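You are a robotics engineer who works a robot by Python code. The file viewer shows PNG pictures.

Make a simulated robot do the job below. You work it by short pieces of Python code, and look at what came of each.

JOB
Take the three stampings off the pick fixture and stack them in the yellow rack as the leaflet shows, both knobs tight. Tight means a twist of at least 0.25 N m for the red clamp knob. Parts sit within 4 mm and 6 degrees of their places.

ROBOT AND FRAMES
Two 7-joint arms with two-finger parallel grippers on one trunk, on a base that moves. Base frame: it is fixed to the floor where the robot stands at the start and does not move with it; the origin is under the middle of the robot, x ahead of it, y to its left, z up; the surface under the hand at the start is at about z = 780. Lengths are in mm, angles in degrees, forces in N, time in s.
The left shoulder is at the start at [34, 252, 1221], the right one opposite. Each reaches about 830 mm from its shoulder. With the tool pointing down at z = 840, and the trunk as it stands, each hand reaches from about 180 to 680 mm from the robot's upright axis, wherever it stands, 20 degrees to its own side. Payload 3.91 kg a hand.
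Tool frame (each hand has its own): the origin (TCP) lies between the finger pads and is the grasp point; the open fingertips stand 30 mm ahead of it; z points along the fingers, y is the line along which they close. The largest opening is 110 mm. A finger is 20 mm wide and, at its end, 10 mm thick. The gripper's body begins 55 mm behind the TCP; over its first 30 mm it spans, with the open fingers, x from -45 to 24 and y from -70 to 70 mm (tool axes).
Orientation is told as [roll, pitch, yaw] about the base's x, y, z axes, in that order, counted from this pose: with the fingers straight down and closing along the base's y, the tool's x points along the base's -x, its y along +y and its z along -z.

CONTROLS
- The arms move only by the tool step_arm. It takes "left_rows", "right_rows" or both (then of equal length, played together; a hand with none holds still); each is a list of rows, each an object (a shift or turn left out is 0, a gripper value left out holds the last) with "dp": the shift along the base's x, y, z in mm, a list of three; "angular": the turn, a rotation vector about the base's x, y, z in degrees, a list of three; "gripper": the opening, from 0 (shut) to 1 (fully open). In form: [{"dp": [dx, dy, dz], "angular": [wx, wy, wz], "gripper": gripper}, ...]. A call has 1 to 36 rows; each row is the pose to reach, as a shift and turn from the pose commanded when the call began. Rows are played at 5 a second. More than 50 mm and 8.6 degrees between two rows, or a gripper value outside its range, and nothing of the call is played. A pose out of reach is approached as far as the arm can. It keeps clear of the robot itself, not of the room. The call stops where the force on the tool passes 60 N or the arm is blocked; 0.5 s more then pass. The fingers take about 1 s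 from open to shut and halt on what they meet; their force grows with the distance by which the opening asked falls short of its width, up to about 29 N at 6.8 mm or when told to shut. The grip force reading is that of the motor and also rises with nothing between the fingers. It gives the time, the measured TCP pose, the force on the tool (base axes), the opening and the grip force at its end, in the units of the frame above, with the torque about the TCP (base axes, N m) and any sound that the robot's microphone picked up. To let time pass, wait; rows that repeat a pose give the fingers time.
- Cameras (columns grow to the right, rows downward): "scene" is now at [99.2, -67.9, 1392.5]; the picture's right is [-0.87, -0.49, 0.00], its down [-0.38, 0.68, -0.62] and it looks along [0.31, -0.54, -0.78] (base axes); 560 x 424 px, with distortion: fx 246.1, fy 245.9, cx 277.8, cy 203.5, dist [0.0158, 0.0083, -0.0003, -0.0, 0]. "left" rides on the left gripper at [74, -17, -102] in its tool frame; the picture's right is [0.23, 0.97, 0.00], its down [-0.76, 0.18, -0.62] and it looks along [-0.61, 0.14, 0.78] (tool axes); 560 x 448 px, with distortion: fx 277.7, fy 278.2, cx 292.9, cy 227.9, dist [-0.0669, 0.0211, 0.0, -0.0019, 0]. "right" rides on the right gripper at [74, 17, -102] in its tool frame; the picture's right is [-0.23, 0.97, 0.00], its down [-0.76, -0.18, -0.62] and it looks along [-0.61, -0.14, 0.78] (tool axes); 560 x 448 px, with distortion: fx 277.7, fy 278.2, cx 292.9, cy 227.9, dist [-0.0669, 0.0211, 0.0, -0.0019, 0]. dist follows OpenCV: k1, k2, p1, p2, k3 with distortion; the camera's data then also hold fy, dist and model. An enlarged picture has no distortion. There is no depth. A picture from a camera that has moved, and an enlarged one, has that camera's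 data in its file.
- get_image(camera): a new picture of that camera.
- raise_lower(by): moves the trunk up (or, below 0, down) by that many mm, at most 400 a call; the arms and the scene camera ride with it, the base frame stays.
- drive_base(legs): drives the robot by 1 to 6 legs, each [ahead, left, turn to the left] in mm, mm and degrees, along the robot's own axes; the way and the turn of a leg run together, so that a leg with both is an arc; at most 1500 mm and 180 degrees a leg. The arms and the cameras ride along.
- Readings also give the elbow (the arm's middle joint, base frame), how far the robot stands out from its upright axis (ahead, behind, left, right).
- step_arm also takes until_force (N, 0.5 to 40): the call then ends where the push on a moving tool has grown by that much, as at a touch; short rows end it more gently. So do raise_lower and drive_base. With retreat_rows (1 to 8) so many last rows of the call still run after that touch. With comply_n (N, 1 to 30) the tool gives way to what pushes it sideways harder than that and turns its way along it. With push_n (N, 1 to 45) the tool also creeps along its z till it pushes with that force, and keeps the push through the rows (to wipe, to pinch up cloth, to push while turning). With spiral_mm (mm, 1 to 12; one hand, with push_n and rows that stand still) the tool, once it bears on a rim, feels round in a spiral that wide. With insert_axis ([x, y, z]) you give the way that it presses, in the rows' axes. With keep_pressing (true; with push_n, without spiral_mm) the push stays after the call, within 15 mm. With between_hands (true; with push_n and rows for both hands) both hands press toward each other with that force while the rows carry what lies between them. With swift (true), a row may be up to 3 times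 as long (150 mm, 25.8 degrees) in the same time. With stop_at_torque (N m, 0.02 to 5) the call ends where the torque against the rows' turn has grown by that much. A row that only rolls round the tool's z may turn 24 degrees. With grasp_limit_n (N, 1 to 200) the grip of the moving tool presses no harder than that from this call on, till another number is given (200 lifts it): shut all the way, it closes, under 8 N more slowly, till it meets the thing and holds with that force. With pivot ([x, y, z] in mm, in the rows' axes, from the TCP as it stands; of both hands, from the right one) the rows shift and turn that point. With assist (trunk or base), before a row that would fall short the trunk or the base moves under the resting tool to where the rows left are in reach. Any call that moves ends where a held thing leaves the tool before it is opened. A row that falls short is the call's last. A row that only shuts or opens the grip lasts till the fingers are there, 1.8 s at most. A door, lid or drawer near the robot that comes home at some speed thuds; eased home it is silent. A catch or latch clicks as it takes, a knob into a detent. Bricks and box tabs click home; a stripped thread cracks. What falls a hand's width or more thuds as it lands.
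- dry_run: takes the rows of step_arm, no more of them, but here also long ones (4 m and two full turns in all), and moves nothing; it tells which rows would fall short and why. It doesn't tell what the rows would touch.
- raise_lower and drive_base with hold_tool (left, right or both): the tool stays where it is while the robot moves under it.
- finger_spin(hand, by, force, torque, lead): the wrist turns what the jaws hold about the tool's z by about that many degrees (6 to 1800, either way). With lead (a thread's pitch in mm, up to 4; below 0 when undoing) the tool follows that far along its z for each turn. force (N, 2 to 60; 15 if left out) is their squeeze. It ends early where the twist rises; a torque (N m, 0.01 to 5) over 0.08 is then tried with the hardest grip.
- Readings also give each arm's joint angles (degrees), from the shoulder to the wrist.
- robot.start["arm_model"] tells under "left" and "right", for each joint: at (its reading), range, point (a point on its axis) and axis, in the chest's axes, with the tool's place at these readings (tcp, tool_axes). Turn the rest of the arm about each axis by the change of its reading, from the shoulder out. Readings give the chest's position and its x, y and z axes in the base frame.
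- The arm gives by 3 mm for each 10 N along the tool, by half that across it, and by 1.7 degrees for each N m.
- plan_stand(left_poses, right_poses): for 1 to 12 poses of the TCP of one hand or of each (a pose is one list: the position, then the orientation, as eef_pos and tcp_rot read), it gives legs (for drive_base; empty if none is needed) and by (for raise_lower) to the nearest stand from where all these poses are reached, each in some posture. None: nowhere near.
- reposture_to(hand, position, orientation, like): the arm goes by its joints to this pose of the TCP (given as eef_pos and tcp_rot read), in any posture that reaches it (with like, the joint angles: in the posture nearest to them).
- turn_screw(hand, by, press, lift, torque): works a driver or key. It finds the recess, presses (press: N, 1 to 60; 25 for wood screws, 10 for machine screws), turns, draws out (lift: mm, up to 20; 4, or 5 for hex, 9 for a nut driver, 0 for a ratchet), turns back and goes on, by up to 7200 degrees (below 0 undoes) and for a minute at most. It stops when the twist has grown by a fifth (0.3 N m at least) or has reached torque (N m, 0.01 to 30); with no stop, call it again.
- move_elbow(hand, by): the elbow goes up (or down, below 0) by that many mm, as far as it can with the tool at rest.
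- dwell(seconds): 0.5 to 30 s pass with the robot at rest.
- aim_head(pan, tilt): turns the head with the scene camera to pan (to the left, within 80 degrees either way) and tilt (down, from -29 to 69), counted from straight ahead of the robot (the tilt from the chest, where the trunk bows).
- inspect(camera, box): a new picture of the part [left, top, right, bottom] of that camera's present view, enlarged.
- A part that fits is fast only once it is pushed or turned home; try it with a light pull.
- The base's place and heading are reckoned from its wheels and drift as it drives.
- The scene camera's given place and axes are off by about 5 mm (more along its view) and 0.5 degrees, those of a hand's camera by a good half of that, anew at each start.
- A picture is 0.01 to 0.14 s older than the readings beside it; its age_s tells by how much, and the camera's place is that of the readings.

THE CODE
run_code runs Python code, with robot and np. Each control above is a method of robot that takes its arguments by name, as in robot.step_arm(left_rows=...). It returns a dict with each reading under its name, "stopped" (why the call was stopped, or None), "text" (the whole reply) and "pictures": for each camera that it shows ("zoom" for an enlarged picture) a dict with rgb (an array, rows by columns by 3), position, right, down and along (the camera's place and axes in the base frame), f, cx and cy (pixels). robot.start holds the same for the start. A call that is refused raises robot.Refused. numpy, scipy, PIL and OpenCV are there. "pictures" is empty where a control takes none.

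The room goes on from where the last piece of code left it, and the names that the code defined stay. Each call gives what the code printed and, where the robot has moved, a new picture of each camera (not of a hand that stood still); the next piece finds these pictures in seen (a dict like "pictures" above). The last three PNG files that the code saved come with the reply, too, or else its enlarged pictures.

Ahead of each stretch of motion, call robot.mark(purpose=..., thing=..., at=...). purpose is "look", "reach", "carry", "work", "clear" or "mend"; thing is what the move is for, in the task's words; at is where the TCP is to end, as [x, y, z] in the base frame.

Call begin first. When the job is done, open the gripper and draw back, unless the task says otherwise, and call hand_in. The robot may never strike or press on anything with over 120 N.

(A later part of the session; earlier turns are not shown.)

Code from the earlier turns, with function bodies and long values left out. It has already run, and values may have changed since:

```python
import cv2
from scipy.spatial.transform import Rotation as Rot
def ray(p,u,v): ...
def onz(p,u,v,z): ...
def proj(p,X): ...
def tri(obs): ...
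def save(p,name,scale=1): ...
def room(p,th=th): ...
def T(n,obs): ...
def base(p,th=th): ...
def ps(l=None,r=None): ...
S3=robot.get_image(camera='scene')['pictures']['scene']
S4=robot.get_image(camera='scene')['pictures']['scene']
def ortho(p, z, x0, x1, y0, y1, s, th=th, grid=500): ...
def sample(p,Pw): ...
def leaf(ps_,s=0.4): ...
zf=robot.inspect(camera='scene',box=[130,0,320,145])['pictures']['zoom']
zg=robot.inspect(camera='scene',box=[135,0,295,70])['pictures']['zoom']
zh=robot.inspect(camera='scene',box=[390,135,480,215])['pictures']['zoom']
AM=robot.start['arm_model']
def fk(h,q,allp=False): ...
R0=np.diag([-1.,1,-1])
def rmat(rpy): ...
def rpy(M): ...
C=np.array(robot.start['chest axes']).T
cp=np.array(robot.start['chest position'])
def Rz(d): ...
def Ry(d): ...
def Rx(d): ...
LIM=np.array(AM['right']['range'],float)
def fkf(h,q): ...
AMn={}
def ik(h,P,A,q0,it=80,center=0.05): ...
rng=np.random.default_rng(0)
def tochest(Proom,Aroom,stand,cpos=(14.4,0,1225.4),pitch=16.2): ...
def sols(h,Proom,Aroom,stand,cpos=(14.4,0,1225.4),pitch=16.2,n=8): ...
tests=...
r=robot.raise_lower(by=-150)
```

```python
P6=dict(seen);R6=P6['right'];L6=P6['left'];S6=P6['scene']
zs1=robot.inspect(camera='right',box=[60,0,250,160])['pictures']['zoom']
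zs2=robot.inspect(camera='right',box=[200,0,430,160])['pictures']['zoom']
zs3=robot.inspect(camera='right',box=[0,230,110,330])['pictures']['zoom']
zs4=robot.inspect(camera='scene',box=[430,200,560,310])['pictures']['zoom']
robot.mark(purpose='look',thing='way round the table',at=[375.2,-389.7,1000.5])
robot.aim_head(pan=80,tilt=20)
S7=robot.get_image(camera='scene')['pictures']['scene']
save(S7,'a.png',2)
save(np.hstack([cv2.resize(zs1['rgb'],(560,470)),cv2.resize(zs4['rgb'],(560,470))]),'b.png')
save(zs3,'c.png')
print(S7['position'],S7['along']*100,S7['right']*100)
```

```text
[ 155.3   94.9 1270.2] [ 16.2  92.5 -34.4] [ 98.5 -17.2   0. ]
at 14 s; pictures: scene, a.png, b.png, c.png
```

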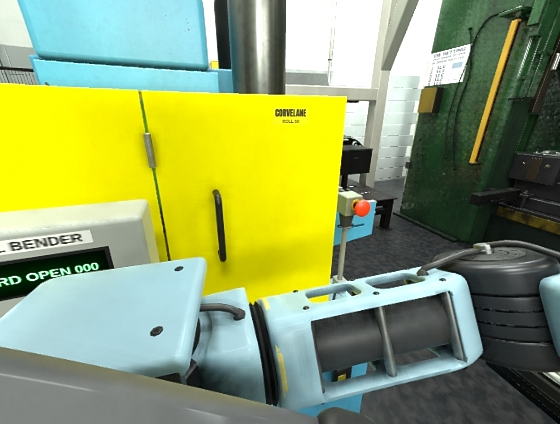

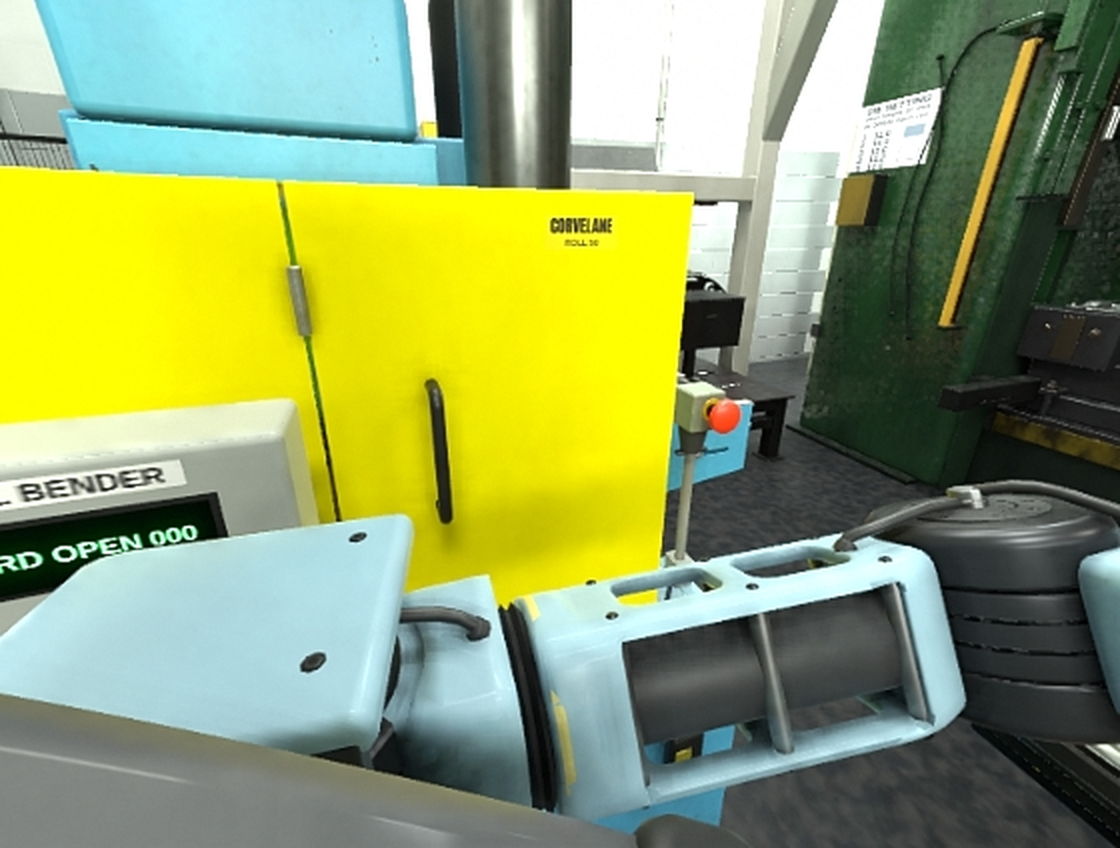

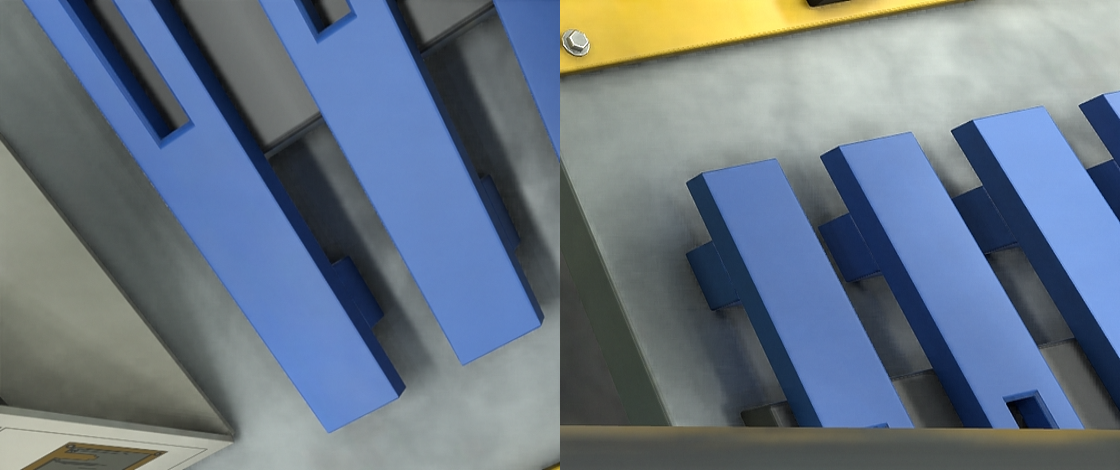

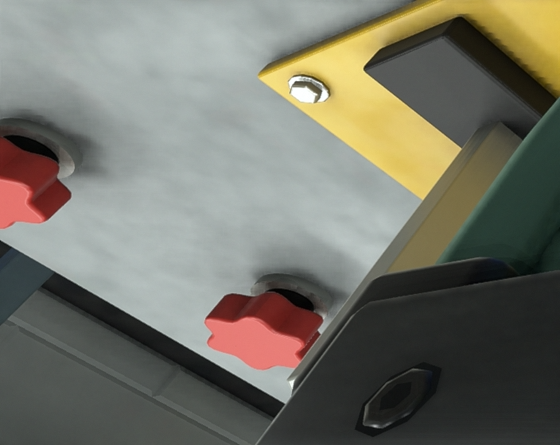

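```python
T('guard corner',[(S4,697/2,180/2),(S7,693/2,193/2)])
T('guard seam',[(S4,327/2,218/2),(S7,281/2,182/2)])
T('hinge',[(S4,347/2,295/2),(S7,293/2,268/2)])
T('panel?',[(S4,25/2,492/2),(S7,0,420/2)])
for Y in (500,550,600,650):
    for u,v in [(295,400),(318,520),(0,420),(0,545),(218,493)]:
        o,d=ray(S7,u/2,v/2);o=room(o);d=room(d);print(Y,o+d*(Y-o[1])/d[1],end=' ')
    print()
robot.aim_head(pan=-80,tilt=20)
S8=robot.get_image(camera='scene')['pictures']['scene']
save(S8,'a.png',2)
```

```text
guard corner [ 402.2  642.3 1303.9] room [ 507.6  562.7 1303.9] [0.3 0.3]
guard seam [   8.5  577.5 1303.3] room [ 108.7  567.2 1303.3] [0.8 0.8]
hinge [   9.6  566.2 1236.1] room [ 107.7  555.9 1236.1] [0.1 0.1]
panel? [-220.5  496.4 1130.9] room [-130.9  527.2 1130.9] [32.4 32.4]
500 [  98.9  500.  1135.9] 500 [  98.9  500.  1021.3] 500 [ -78.1  500.  1142.3] 500 [-105.   500.  1047.7] 500 [  30.6  500.  1062.7] 
550 [  90.8  550.  1120.4] 550 [ 90.7 550.  992.6] 550 [-106.7  550.  1127.5] 550 [-136.6  550.  1022.1] 550 [  14.6  550.  1038.8] 
600 [  82.6  600.  1104.9] 600 [ 82.6 600.  963.9] 600 [-135.2  600.  1112.8] 600 [-168.3  600.   996.4] 600 [  -1.4  600.  1014.9] 
650 [  74.5  650.  1089.5] 650 [ 74.5 650.  935.1] 650 [-163.8  650.  1098. ] 650 [-199.9  650.   970.7] 650 [-17.4 650.  991. ]
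at 16 s; pictures: scene, a.png
```

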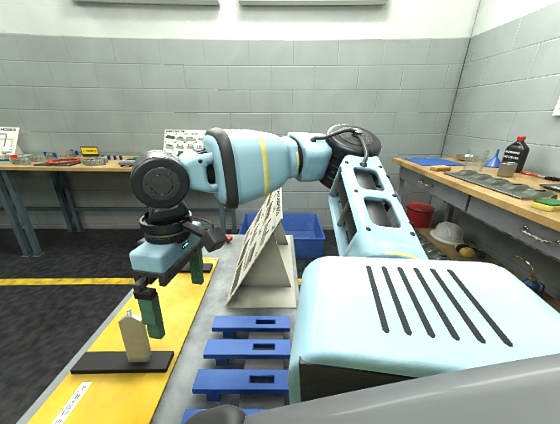

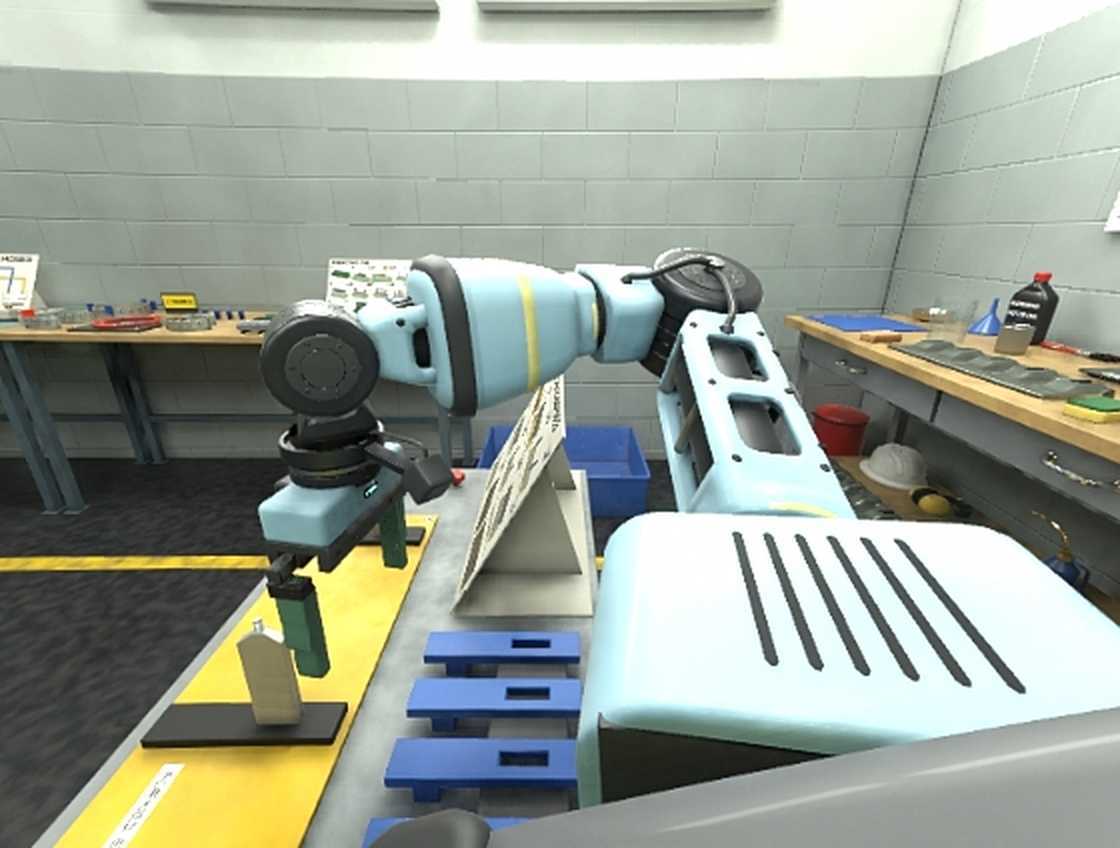

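```python
T('bench corner',[(S3,762/2,353/2),(S8,786/2,317/2)])
T('sponge',[(S3,1026/2,474/2),(S8,1100/2,402/2)])
T('handle',[(S3,985/2,520/2),(S8,1052/2,456/2)])
T('bin far left',[(S3,478/2,454/2),(S8,490/2,426/2)])
print('bin base',room(onz(S8,645/2,515/2,0)),room(onz(S8,595/2,517/2,0)))
for z in(250,300,350): print(room(onz(S8,648/2,474/2,z)),room(onz(S8,632/2,427/2,z)))
print('far bench leg',room(onz(S8,75/2,513/2,0)),room(onz(S3,440/2,532/2,0)))
zs5=robot.inspect(camera='scene',box=[180,295,310,424])['pictures']['zoom']
zs6=robot.inspect(camera='scene',box=[105,295,195,385])['pictures']['zoom']
zs7=robot.inspect(camera='scene',box=[215,170,335,310])['pictures']['zoom']
save(zs5,'a.png',2);save(zs6,'b.png',2);save(leaf([zs7]),'c.png')
```

```text
bench corner [ -491.6 -2534.    878.1] room [ -924.1 -2410.2   878.1] [0.6 0.6]
sponge [ -770.3 -1250.9   924.1] room [ -975.8 -1098.2   924.1] [0.6 0.6]
handle [ -731.7 -1258.9   795.3] room [ -939.2 -1112.7   795.3] [0.5 0.5]
bin far left [  945.2 -2490.7   247.6] room [  498.3 -2617.    247.6] [0.8 0.8]
bin base [ -280.6 -2120.7     0. ] [  -44.6 -2103.1     0. ]
[ -267.4 -2055.7   250. ] [ -275.6 -2598.7   250. ]
[ -247.6 -1960.9   300. ] [ -255.4 -2477.3   300. ]
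[ -227.8 -1866.1   350. ] [ -235.2 -2355.9   350. ]
far bench leg [ 2380.7 -2152.9     0. ] [  643.7 -2226.      0. ]
at 16 s; pictures: a.png, b.png, c.png
```

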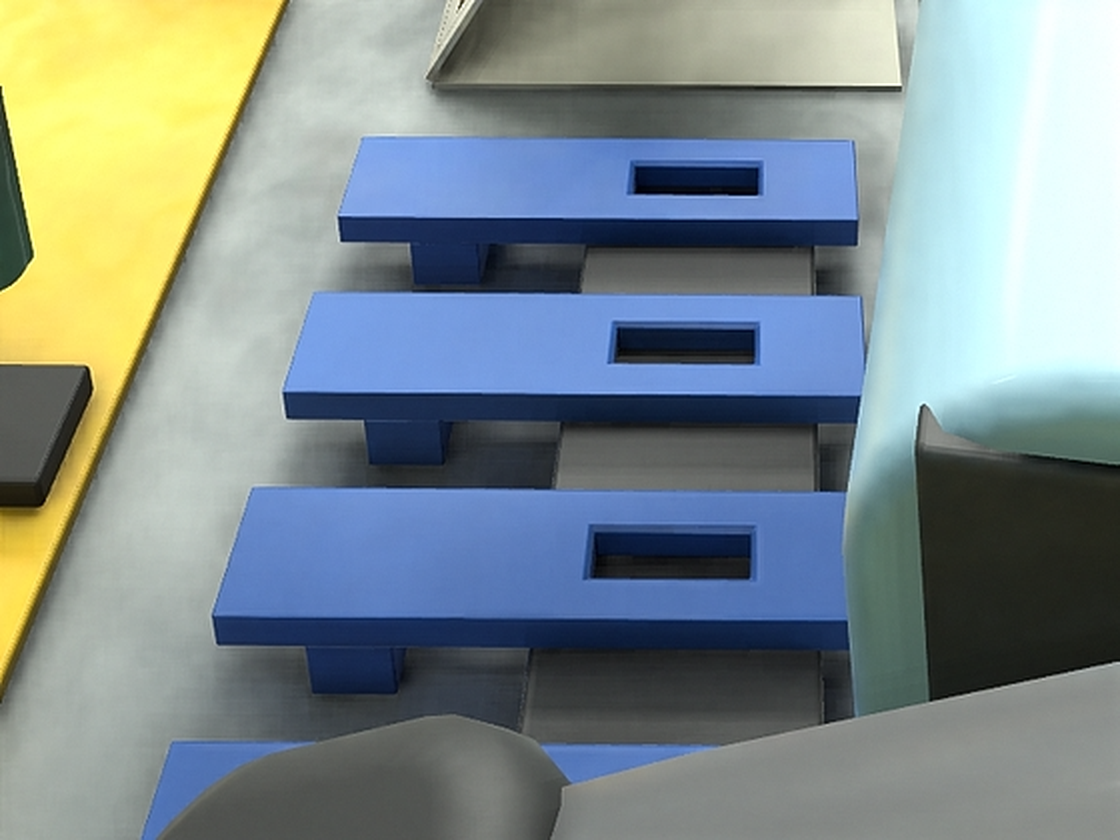

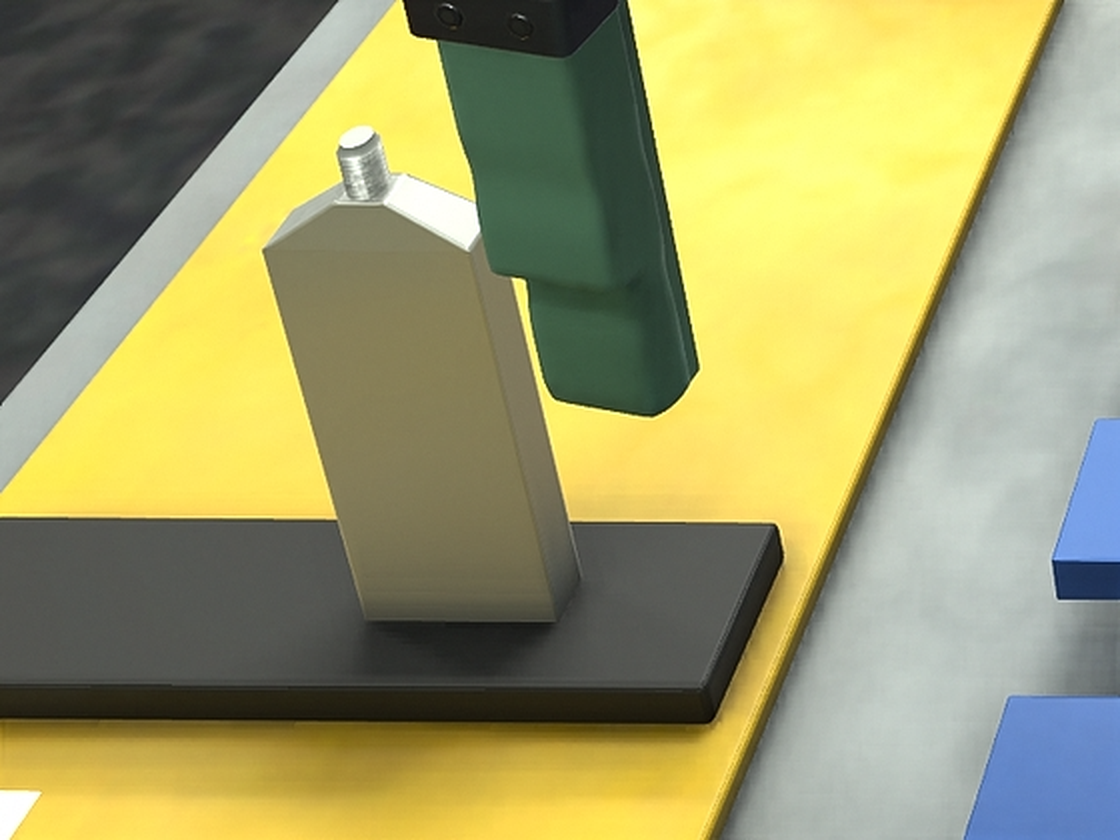

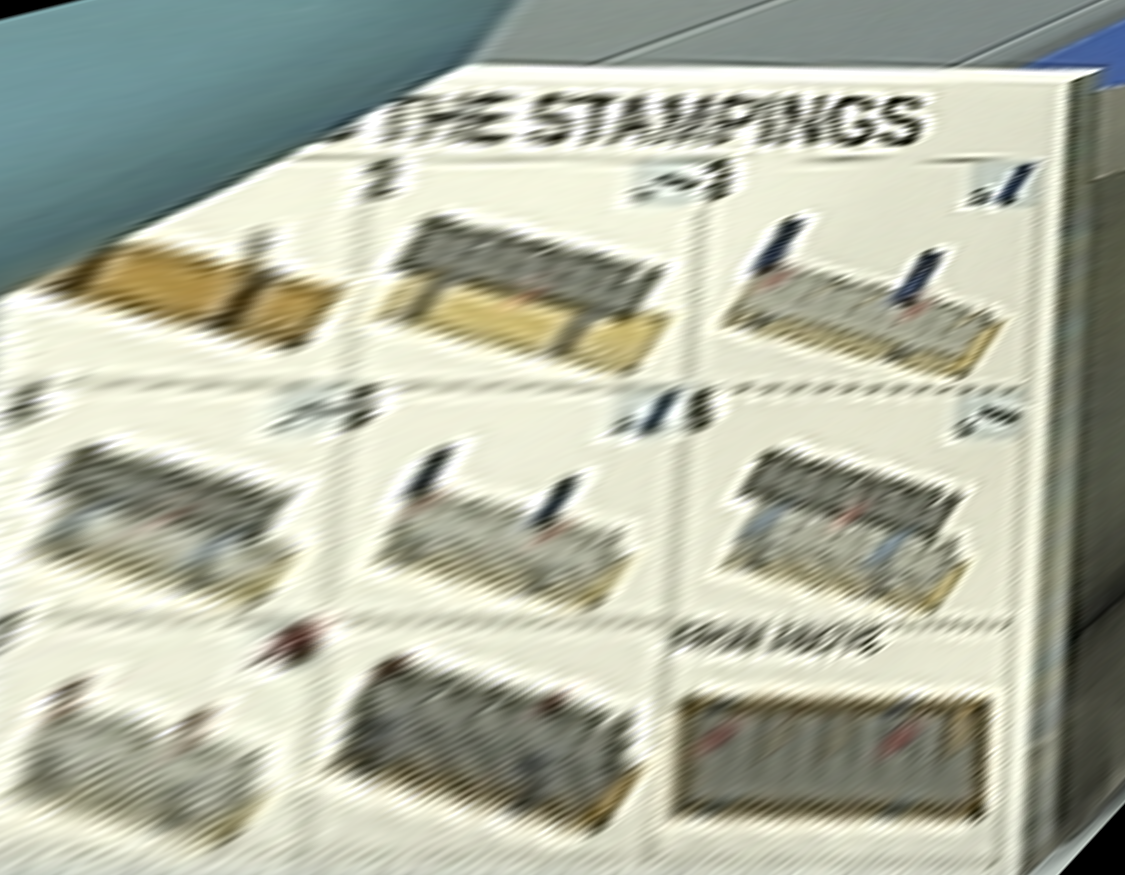

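```python
ST={}
def upd(r):
    for k,v in r.items():
        if k not in('pictures','text'): ST[k]=v
    return r
upd(r)
def pose_room():
    x,y,h=ST['robot x, y, heading'];p=room([x,y,0]);return np.array([p[0],p[1],h-10])
def leg(a,b):
    t=np.radians((b[2]-a[2]+180)%360-180);d=(Rz(-a[2])@np.array([b[0]-a[0],b[1]-a[1],0]))[:2]
    V=np.eye(2) if abs(t)<1e-6 else np.array([[np.sin(t)/t,-(1-np.cos(t))/t],[(1-np.cos(t))/t,np.sin(t)/t]])
    v=np.linalg.solve(V,d);return [round(float(v[0]),1),round(float(v[1]),1),round(float(np.degrees(t)),2)]
def brief(r,h='right'):
    print('stopped',r.get('stopped'),'| t',r['time'],'| base',r['robot x, y, heading'],'chest',r['chest position'])
    for hh in ([h] if h in('left','right') else ['left','right']):
        print(hh,r[hh+'_eef_pos'],r[hh+'_tcp_rot'],'F',r[hh+'_wrist_force'],'T',r[hh+'_torque'],'w',r[hh+'_width'],'g',r[hh+'_grip_force'],'q',r[hh+'_joint angles'],'elbow',r[hh+'_elbow'])
    known=('time','left_','right_','trunk','robot x','stands','chest','head')
    for l in r['text'].split('\n'):
        if not l.startswith(known): print('  >',l)
def drive(ws,**kw):
    a=pose_room();legs=[]
    for w in ws: legs.append(leg(a,w));a=w
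    print(legs)
    r=upd(robot.drive_base(legs=legs,**kw));brief(r,'both');print('room',pose_room());return r
robot.mark(purpose='reach',thing='first stamping (way round the table)',at=list(base([-560,-565,1000])))
robot.aim_head(pan=-40,tilt=28)
r=drive([(-190,40,-14),(-350,-40,-60)])
```

```text
[[-196.7, 2.6, -4.0], [-81.8, -164.6, -46.0]]
stopped None | t 21.6 | base [-333.4, -92.4, -49.7] chest [-291.6, -138.4, 1073.9]
left [-62.8, -431.9, 1038.1] [-0.1, -0.1, -49.5] F [0.6, 0.6, 0.7] T [-0.01, -0.02, 0.0] w 109.9 g 0.1 q [125.6, 6.4, -64.8, 95.8, 96.2, -114.9, 91.6] elbow [133.9, -238.0, 1095.1]
right [-382.6, -630.1, 999.9] [0.1, -0.2, -49.6] F [-0.2, -0.5, 0.0] T [0.0, 0.01, -0.03] w 110.1 g 0.0 q [28.0, 113.0, 16.3, 124.4, 115.3, -86.0, 37.7] elbow [-677.6, -541.2, 1197.1]
room [-344.4  -33.1  -59.7]
at 22 s; pictures: scene, right, left
```

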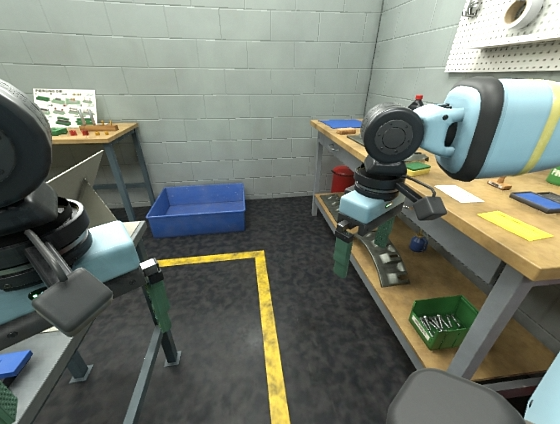

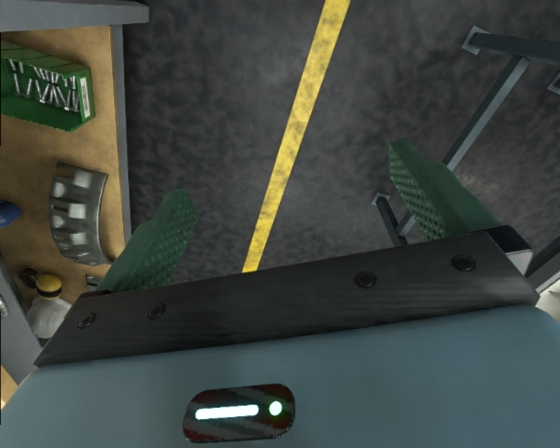

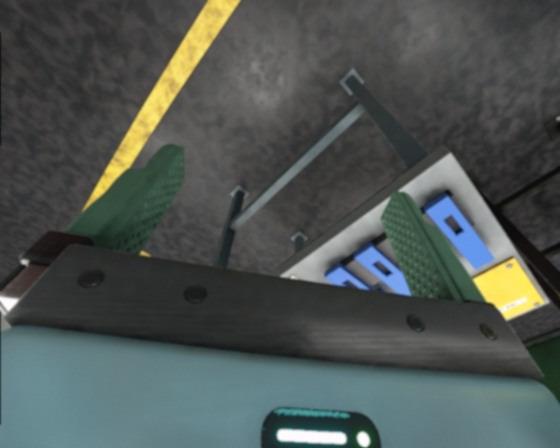

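```python
S9=seen['scene'];R9=seen['right'];L9=seen['left']
print('bench leg',room(onz(R9,148,13,0)),room(onz(S9,313,215,0)))
print('bench top corner',room(onz(S9,531,275,885)),room(onz(S9,311,122,885)))
print('table legs',room(onz(R9,474,40,0)),room(onz(R9,380,200,0)),room(onz(L9,350,80,0)),room(onz(L9,238,192,0)))
print('table corner',room(onz(L9,450,152,772)),room(onz(S9,147,221,772)))
print('bin',room(onz(S9,153,237,0)),room(onz(S9,245,231,0)))
print('bench far leg',room(onz(S9,133,222,0)))
```

```text
bench leg [-953.8 -618.1    0. ] [ -989.  -2269.7     0. ]
bench top corner [-862.  -540.6  885. ] [ -925.8 -2326.    885. ]
table legs [ 103.2 -361.5    0. ] [  100.1 -1043.7     0. ] [ 105.4 -362.2    0. ] [   97.5 -1043.9     0. ]
table corner [  79.5 -320.3  772. ] [   56.8 -1088.2   772. ]
bin [  478.2 -2144.3     0. ] [ -305.7 -2101.4     0. ]
bench far leg [  727.8 -2431.3     0. ]
at 22 s; pictures: none, as the robot has not moved
```

```python
robot.mark(purpose='reach',thing='first stamping (way round the table)',at=list(base([1410,-600,1000])))
r=drive([(-410,-400,-90),(-410,-1160,-90),(10,-1580,0),(620,-1580,0),(1040,-1160,90)])
robot.aim_head(pan=20,tilt=35)
```

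```text
[[341.0, -161.1, -30.3], [760.0, -0.0, 0.0], [659.7, -0.0, 90.0], [610.0, 0.0, 0.0], [659.7, 0.0, 90.0]]
stopped None | t 38.6 | base [1246.8, -966.9, 98.4] chest [1240.8, -909.4, 1074.3]
left [1202.8, -539.7, 1036.8] [-0.2, -0.1, 98.3] F [0.4, 0.2, 0.4] T [-0.02, -0.04, 0.0] w 109.9 g 0.0 q [125.6, 6.4, -64.8, 95.8, 96.2, -114.9, 91.6] elbow [930.7, -602.9, 1092.7]
right [1578.8, -541.2, 999.6] [0.1, -0.2, 98.2] F [-1.2, 0.8, -0.7] T [0.01, 0.02, 0.0] w 110.1 g 0.0 q [28.0, 113.0, 16.3, 124.4, 115.3, -86.0, 37.7] elbow [1782.5, -775.3, 1195.2]
  > cut short: leg 3, 5
room [ 1060.  -1168.7    88.4]
at 40 s; pictures: scene, right, left
```

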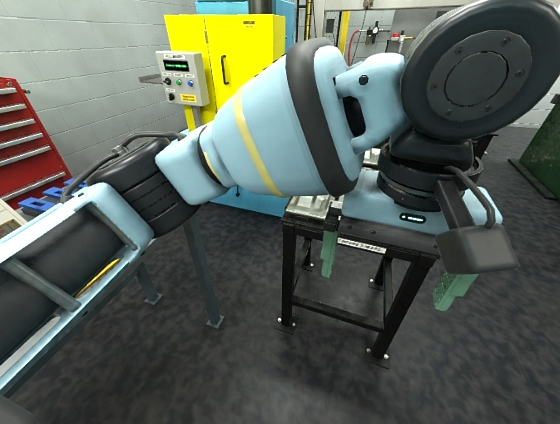

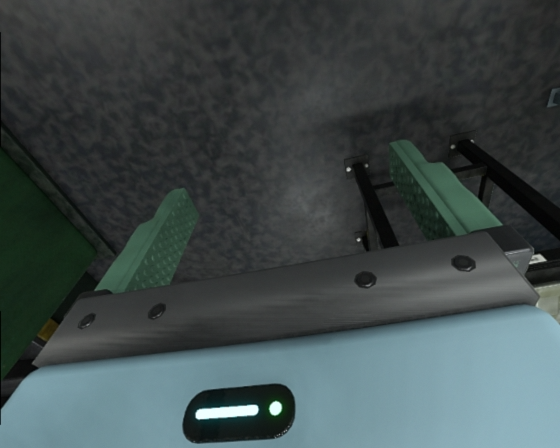

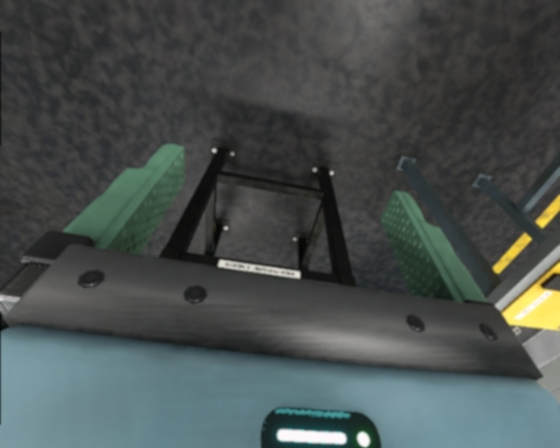

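```python
S10=seen['scene'];R10=seen['right'];L10=seen['left']
print(r['text'])
zl=robot.inspect(camera='scene',box=[270,180,440,290])['pictures']['zoom']
zl2=robot.inspect(camera='scene',box=[260,290,410,380])['pictures']['zoom']
save(zl,'a.png',2);save(zl2,'b.png',2)
save(np.hstack([ortho(S10,0,400,1600,-500,400,1.6,grid=100),ortho(S6,0,400,1600,-500,400,1.6,grid=100)]),'c.png')
```

```text
time: 38.6
left_eef_pos: [1202.8, -539.7, 1036.8]
left_tcp_rot: [-0.2, -0.1, 98.3]
left_wrist_force: [0.4, 0.2, 0.4]
left_torque: [-0.02, -0.04, 0.0]
left_width: 109.9
left_grip_force: 0.0
left_joint angles: [125.6, 6.4, -64.8, 95.8, 96.2, -114.9, 91.6]
left_elbow: [930.7, -602.9, 1092.7]
right_eef_pos: [1578.8, -541.2, 999.6]
right_tcp_rot: [0.1, -0.2, 98.2]
right_wrist_force: [-1.2, 0.8, -0.7]
right_torque: [0.01, 0.02, 0.0]
right_width: 110.1
right_grip_force: 0.0
right_joint angles: [28.0, 113.0, 16.3, 124.4, 115.3, -86.0, 37.7]
right_elbow: [1782.5, -775.3, 1195.2]
trunk travel left (down, up): [-325.0, 189.0]
robot x, y, heading: [1246.8, -966.9, 98.4]
stands out: [490.0, 311.0, 325.0, 635.0]
chest position: [1240.8, -909.4, 1074.3]
chest axes: [[-0.1211, 0.8369, -0.5339], [-0.9897, -0.1432, 0.0], [-0.0765, 0.5284, 0.8456]]
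head pan, tilt: [-40.1, 28.1]
cut short: leg 3, 5
at 40 s; pictures: a.png, b.png, c.png
```

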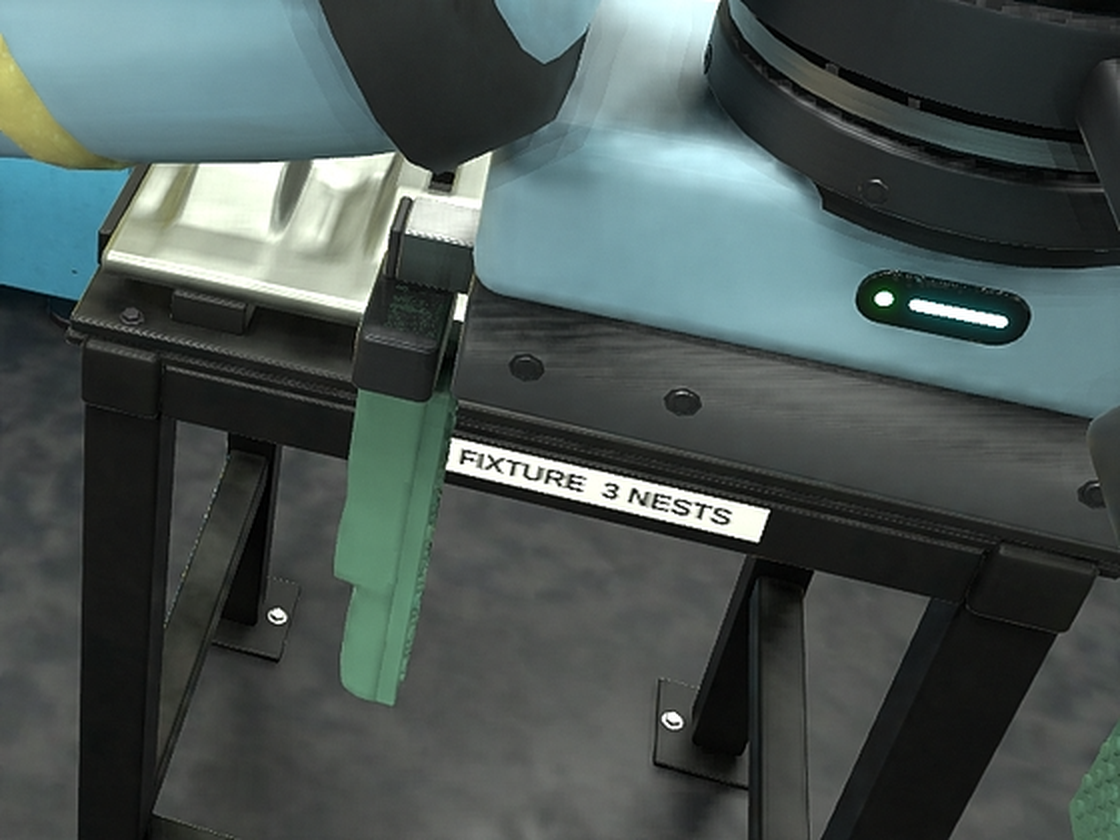

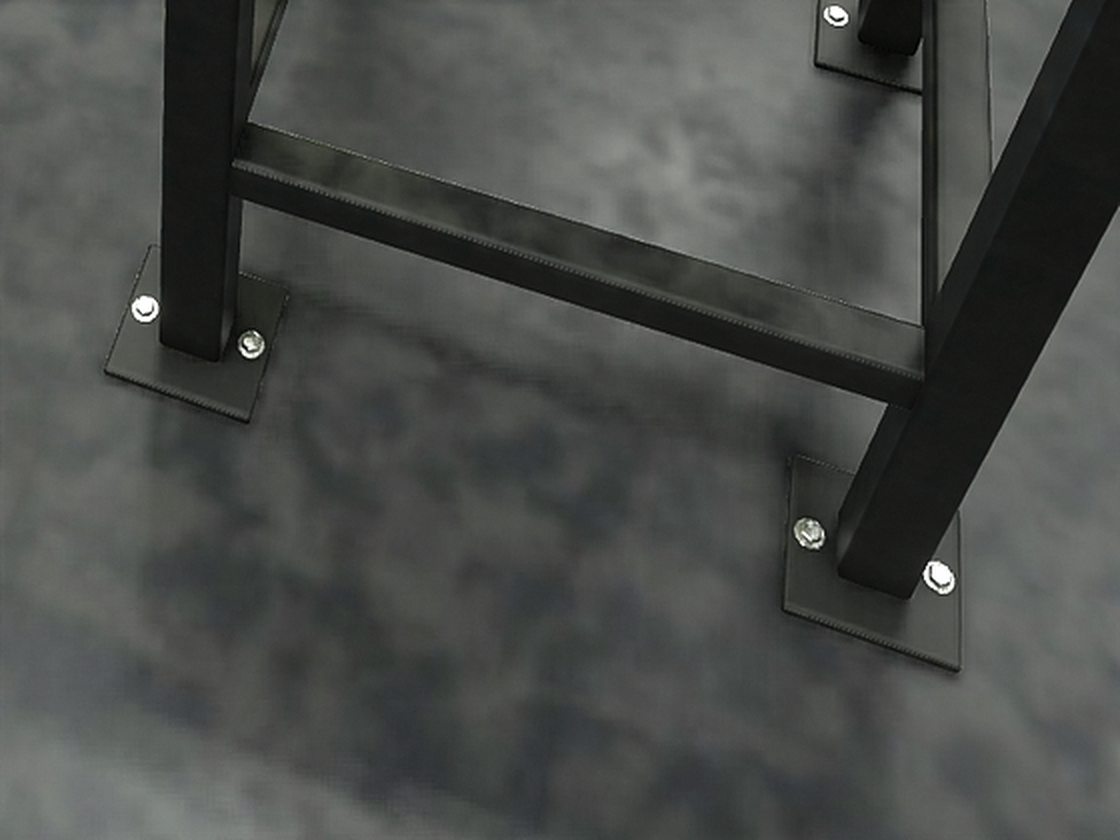

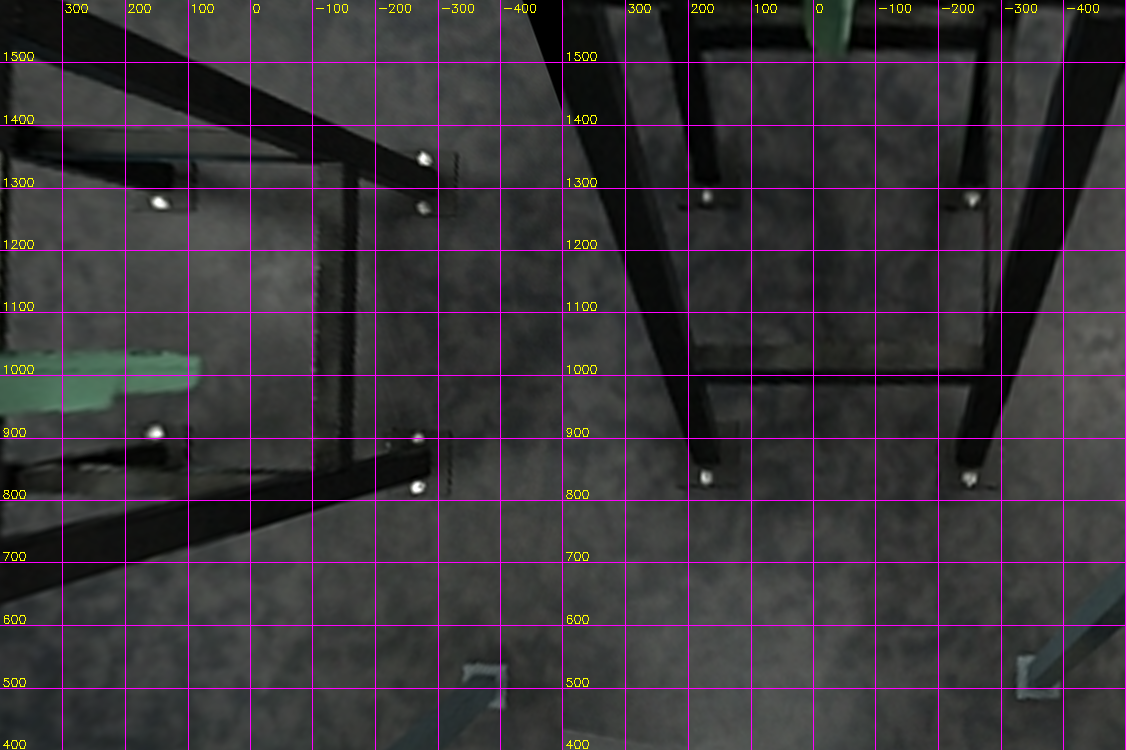

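```python
FR=dict(th=10.0,t=np.zeros(3))   # room = Rz(-th) @ base + t
def room(p,th=None): return Rz(-FR['th'])@np.array(p,float)+FR['t']
def base(p,th=None): return Rz(FR['th'])@(np.array(p,float)-FR['t'])
def pose_room():
    x,y,h=ST['robot x, y, heading'];p=room([x,y,0]);return np.array([p[0],p[1],h-FR['th']])
def refit(meas_base,true_room):
    a=np.array(meas_base)[:,:2];b=np.array(true_room,float)[:,:2];ac=a-a.mean(0);bc=b-b.mean(0)
    ang=np.degrees(np.arctan2((ac[:,0]*bc[:,1]-ac[:,1]*bc[:,0]).sum(),(ac*bc).sum()))
    FR['th']=-ang;FR['t']=np.r_[b.mean(0)-Rz(ang)[:2,:2]@a.mean(0),0]
    print('th %.2f'%FR['th'],FR['t'],'res',[room(np.r_[x,0])[:2]-y for x,y in zip(a,b)])
def ortho(p,z,x0,x1,y0,y1,s,grid=500):
    xs=np.arange(x1,x0,-s);ys=np.arange(y1,y0,-s)
    Xg,Yg=np.meshgrid(xs,ys,indexing='ij')
    Pw=(np.stack([Xg,Yg,np.full(Xg.shape,float(z))],-1)-FR['t'])@Rz(FR['th']).T
    im=sample(p,Pw)
    if grid:
        for X in np.arange(np.ceil(x0/grid)*grid,x1,grid):
            i=int(round((x1-X)/s)); cv2.line(im,(0,i),(im.shape[1],i),(255,0,255),1); cv2.putText(im,str(int(X)),(2,i-2),0,0.4,(255,255,0),1)
        for Y in np.arange(np.ceil(y0/grid)*grid,y1,grid):
            j=int(round((y1-Y)/s)); cv2.line(im,(j,0),(j,im.shape[0]),(255,0,255),1); cv2.putText(im,str(int(Y)),(j+2,12),0,0.4,(255,255,0),1)
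    return im
refit([base([820,-268,0]),base([1267,-277,0]),base([1277,146,0])],[[834,-250],[1283,-253],[1286,170]])
print(pose_room())
from scipy.spatial.transform import Slerp
def cur(h): return np.array(ST[h+'_eef_pos'],float),rmat(ST[h+'_tcp_rot'])
def curroom(h):
    P,A=cur(h);return room(P),rpy(Rz(-FR['th'])@A)
def rp(P,rot): # room pose -> base pose
    return base(P),Rz(FR['th'])@rmat(rot)
def robp(P,rot):
    x,y,h=ST['robot x, y, heading'];return np.array([x,y,0])+Rz(h)@np.array(P,float),Rz(h)@rmat(rot)
def mkrows(h,wps,grip=None,v=42,w=7.5,n=None,blend=60,start=None,hold=0,g0=None):
    P0_,A0=start if start is not None else cur(h)
    Ps=[P0_]+[np.array(x[0],float) for x in wps];As=[A0]+[x[1] for x in wps]
    seg=[max(np.linalg.norm(Ps[i+1]-Ps[i])/v,np.degrees(Rot.from_matrix(As[i+1]@As[i].T).magnitude())/w,1e-3) for i in range(len(wps))]
    S=np.r_[0,np.cumsum(seg)];sl=Slerp(S,Rot.from_matrix(np.array(As)))
    def lin(s): return np.array([np.interp(s,S,np.array(Ps)[:,k]) for k in range(3)])
    def pos(s):
        for i in range(1,len(wps)):
            b0=min(0.5,blend/max(np.linalg.norm(Ps[i]-Ps[i-1]),1e-6))*seg[i-1];b1=min(0.5,blend/max(np.linalg.norm(Ps[i+1]-Ps[i]),1e-6))*seg[i]
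            if S[i]-b0<s<S[i]+b1:
                u=(s-S[i]+b0)/(b0+b1);return (1-u)**2*lin(S[i]-b0)+2*u*(1-u)*Ps[i]+u*u*lin(S[i]+b1)
        return lin(s)
    N=n or int(min(36-hold,np.ceil(S[-1])+2))
    sp=np.minimum(1,np.minimum(np.arange(N)+0.7,N-np.arange(N)-0.4)/2.0);ss=np.cumsum(sp)/sp.sum()*S[-1]
    rows=[]
    for k,s in enumerate(ss):
        s=min(s,S[-1]);row=dict(dp=[round(float(x),2) for x in pos(s)-P0_],angular=[round(float(x),3) for x in Rot.from_matrix(sl(s).as_matrix()@A0.T).as_rotvec(degrees=True)])
        if grip is not None: row['gripper']=float(grip)
        rows.append(row)
    return rows+[dict(rows[-1]) for _ in range(hold)]
def dry(**kw): print('dry:',robot.dry_run(**kw)['text'])
def step(h='right',**kw):
    r=upd(robot.step_arm(**kw));brief(r,h);return r
upd(robot.get_image(camera='scene')) if False else None
rows=mkrows('left',[robp([350,400,1060],[0,0,-60])])
print(len(rows));dry(left_rows=rows)
for y in(-60,-90,0):
    print(y,[(round(m),np.round(q),np.round(e)) for m,q,e in sols('left',[350,400,1060],Rz(y)@R0,(0,0,0),cpos=(60.6,0,1073),pitch=32.2)[:4]])
```

```text
th 9.21 [11.3  6.5  0. ] res [array([ 0.9, -0.1]), array([-1.,  0.]), array([0.1, 0.1])]
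[ 1087.2 -1147.5    89.2]
13
dry: every row is in reach
-60 [(22, array([ 43., 119.,   8., 122., 125., -90., -28.]), array([  76.,  540., 1232.])), (15, array([  37.,  109.,   20.,  122.,  120., -100.,  -22.]), array([  96.,  563., 1184.])), (14, array([ 44., 133.,  -2., 122., -47.,  79., 142.]), array([  59.,  496., 1290.])), (14, array([ 44., 133.,  -2., 122., -47.,  79., 142.]), array([  59.,  495., 1291.]))]
-90 [(20, array([ 44., 127.,   2., 122., -51.,  83., 116.]), array([  65.,  516., 1267.])), (20, array([ 44., 127.,   2., 122., -51.,  83., 116.]), array([  65.,  516., 1267.])), (5, array([  11.,  100.,   53.,  122.,  116., -110.,  -47.]), array([ 125.,  575., 1133.]))]
0 [(22, array([ 43., 119.,   8., 122., 125., -90.,  32.]), array([  76.,  540., 1231.]))]
at 40 s; pictures: scene
```

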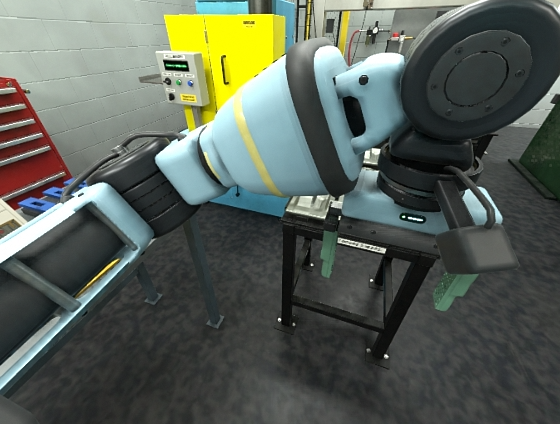

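```python
robot.mark(purpose='clear',thing='left hand, out of the way of the stampings',at=list(robp([350,400,1060],[0,0,0])[0]))
r=step('left',left_rows=rows)
print(r['stands out'])
```

```text
stopped None | t 43.3 | base [1246.8, -966.8, 98.4] chest [1239.8, -911.0, 1074.7]
left [798.6, -680.5, 1059.2] [-0.1, -0.1, 38.4] F [-0.3, 0.0, -0.4] T [-0.01, 0.0, 0.01] w 109.9 g 0.0 q [156.3, 82.0, -90.4, 121.6, 113.3, -115.3, -14.9] elbow [658.3, -915.1, 1109.0]
  > left joints allow a turn about the tool's z of: [150.0, -180.0]
[428.0, 311.0, 645.0, 634.0]
at 43 s; pictures: scene, left
```

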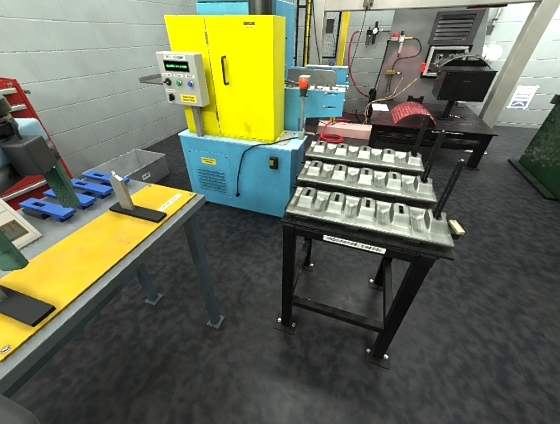

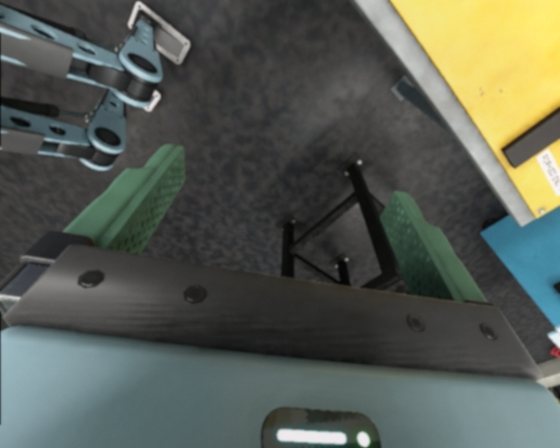

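```python
S11=seen['scene'];L11=seen['left']
def torob(P):
    x,y,h=ST['robot x, y, heading'];return Rz(-h)@(np.array(P)-np.array([x,y,0]))
print('foot',[torob(onz(L11,u,v,0)) for u,v in[(136,2),(190,43),(180,65),(128,25),(160,95),(152,112)]])
for z in(350,420,500):print('knee',z,[torob(onz(L11,u,v,z)) for u,v in[(162,68),(150,100),(122,140),(110,170)]])
zm=robot.inspect(camera='scene',box=[280,115,475,260])['pictures']['zoom']
zm2=robot.inspect(camera='scene',box=[285,175,385,250])['pictures']['zoom']
zm3=robot.inspect(camera='scene',box=[375,175,475,250])['pictures']['zoom']
save(zm,'a.png',2);save(zm2,'b.png',2);save(zm3,'c.png',2)
```

```text
foot [array([-110.6,  127.3,    0. ]), array([ 85.1, 146. ,   0. ]), array([94.2, 59.4,  0. ]), array([-104.1,   47.9,    0. ]), array([ 88.5, -87.8,   0. ]), array([  94.8, -170.2,    0. ])]
knee 350 [array([123.7, 141. , 350. ]), array([136.7,  45.2, 350. ]), array([ 124.5, -120.9,  350. ]), array([ 135.3, -247.2,  350. ])]
knee 420 [array([138.8, 168.2, 420. ]), array([150.6,  80.7, 420. ]), array([139.5, -71.1, 420. ]), array([ 149.3, -186.5,  420. ])]
knee 500 [array([155.9, 199.3, 500. ]), array([166.5, 121.2, 500. ]), array([156.5, -14.2, 500. ]), array([ 165.4, -117.1,  500. ])]
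at 43 s; pictures: a.png, b.png, c.png
```

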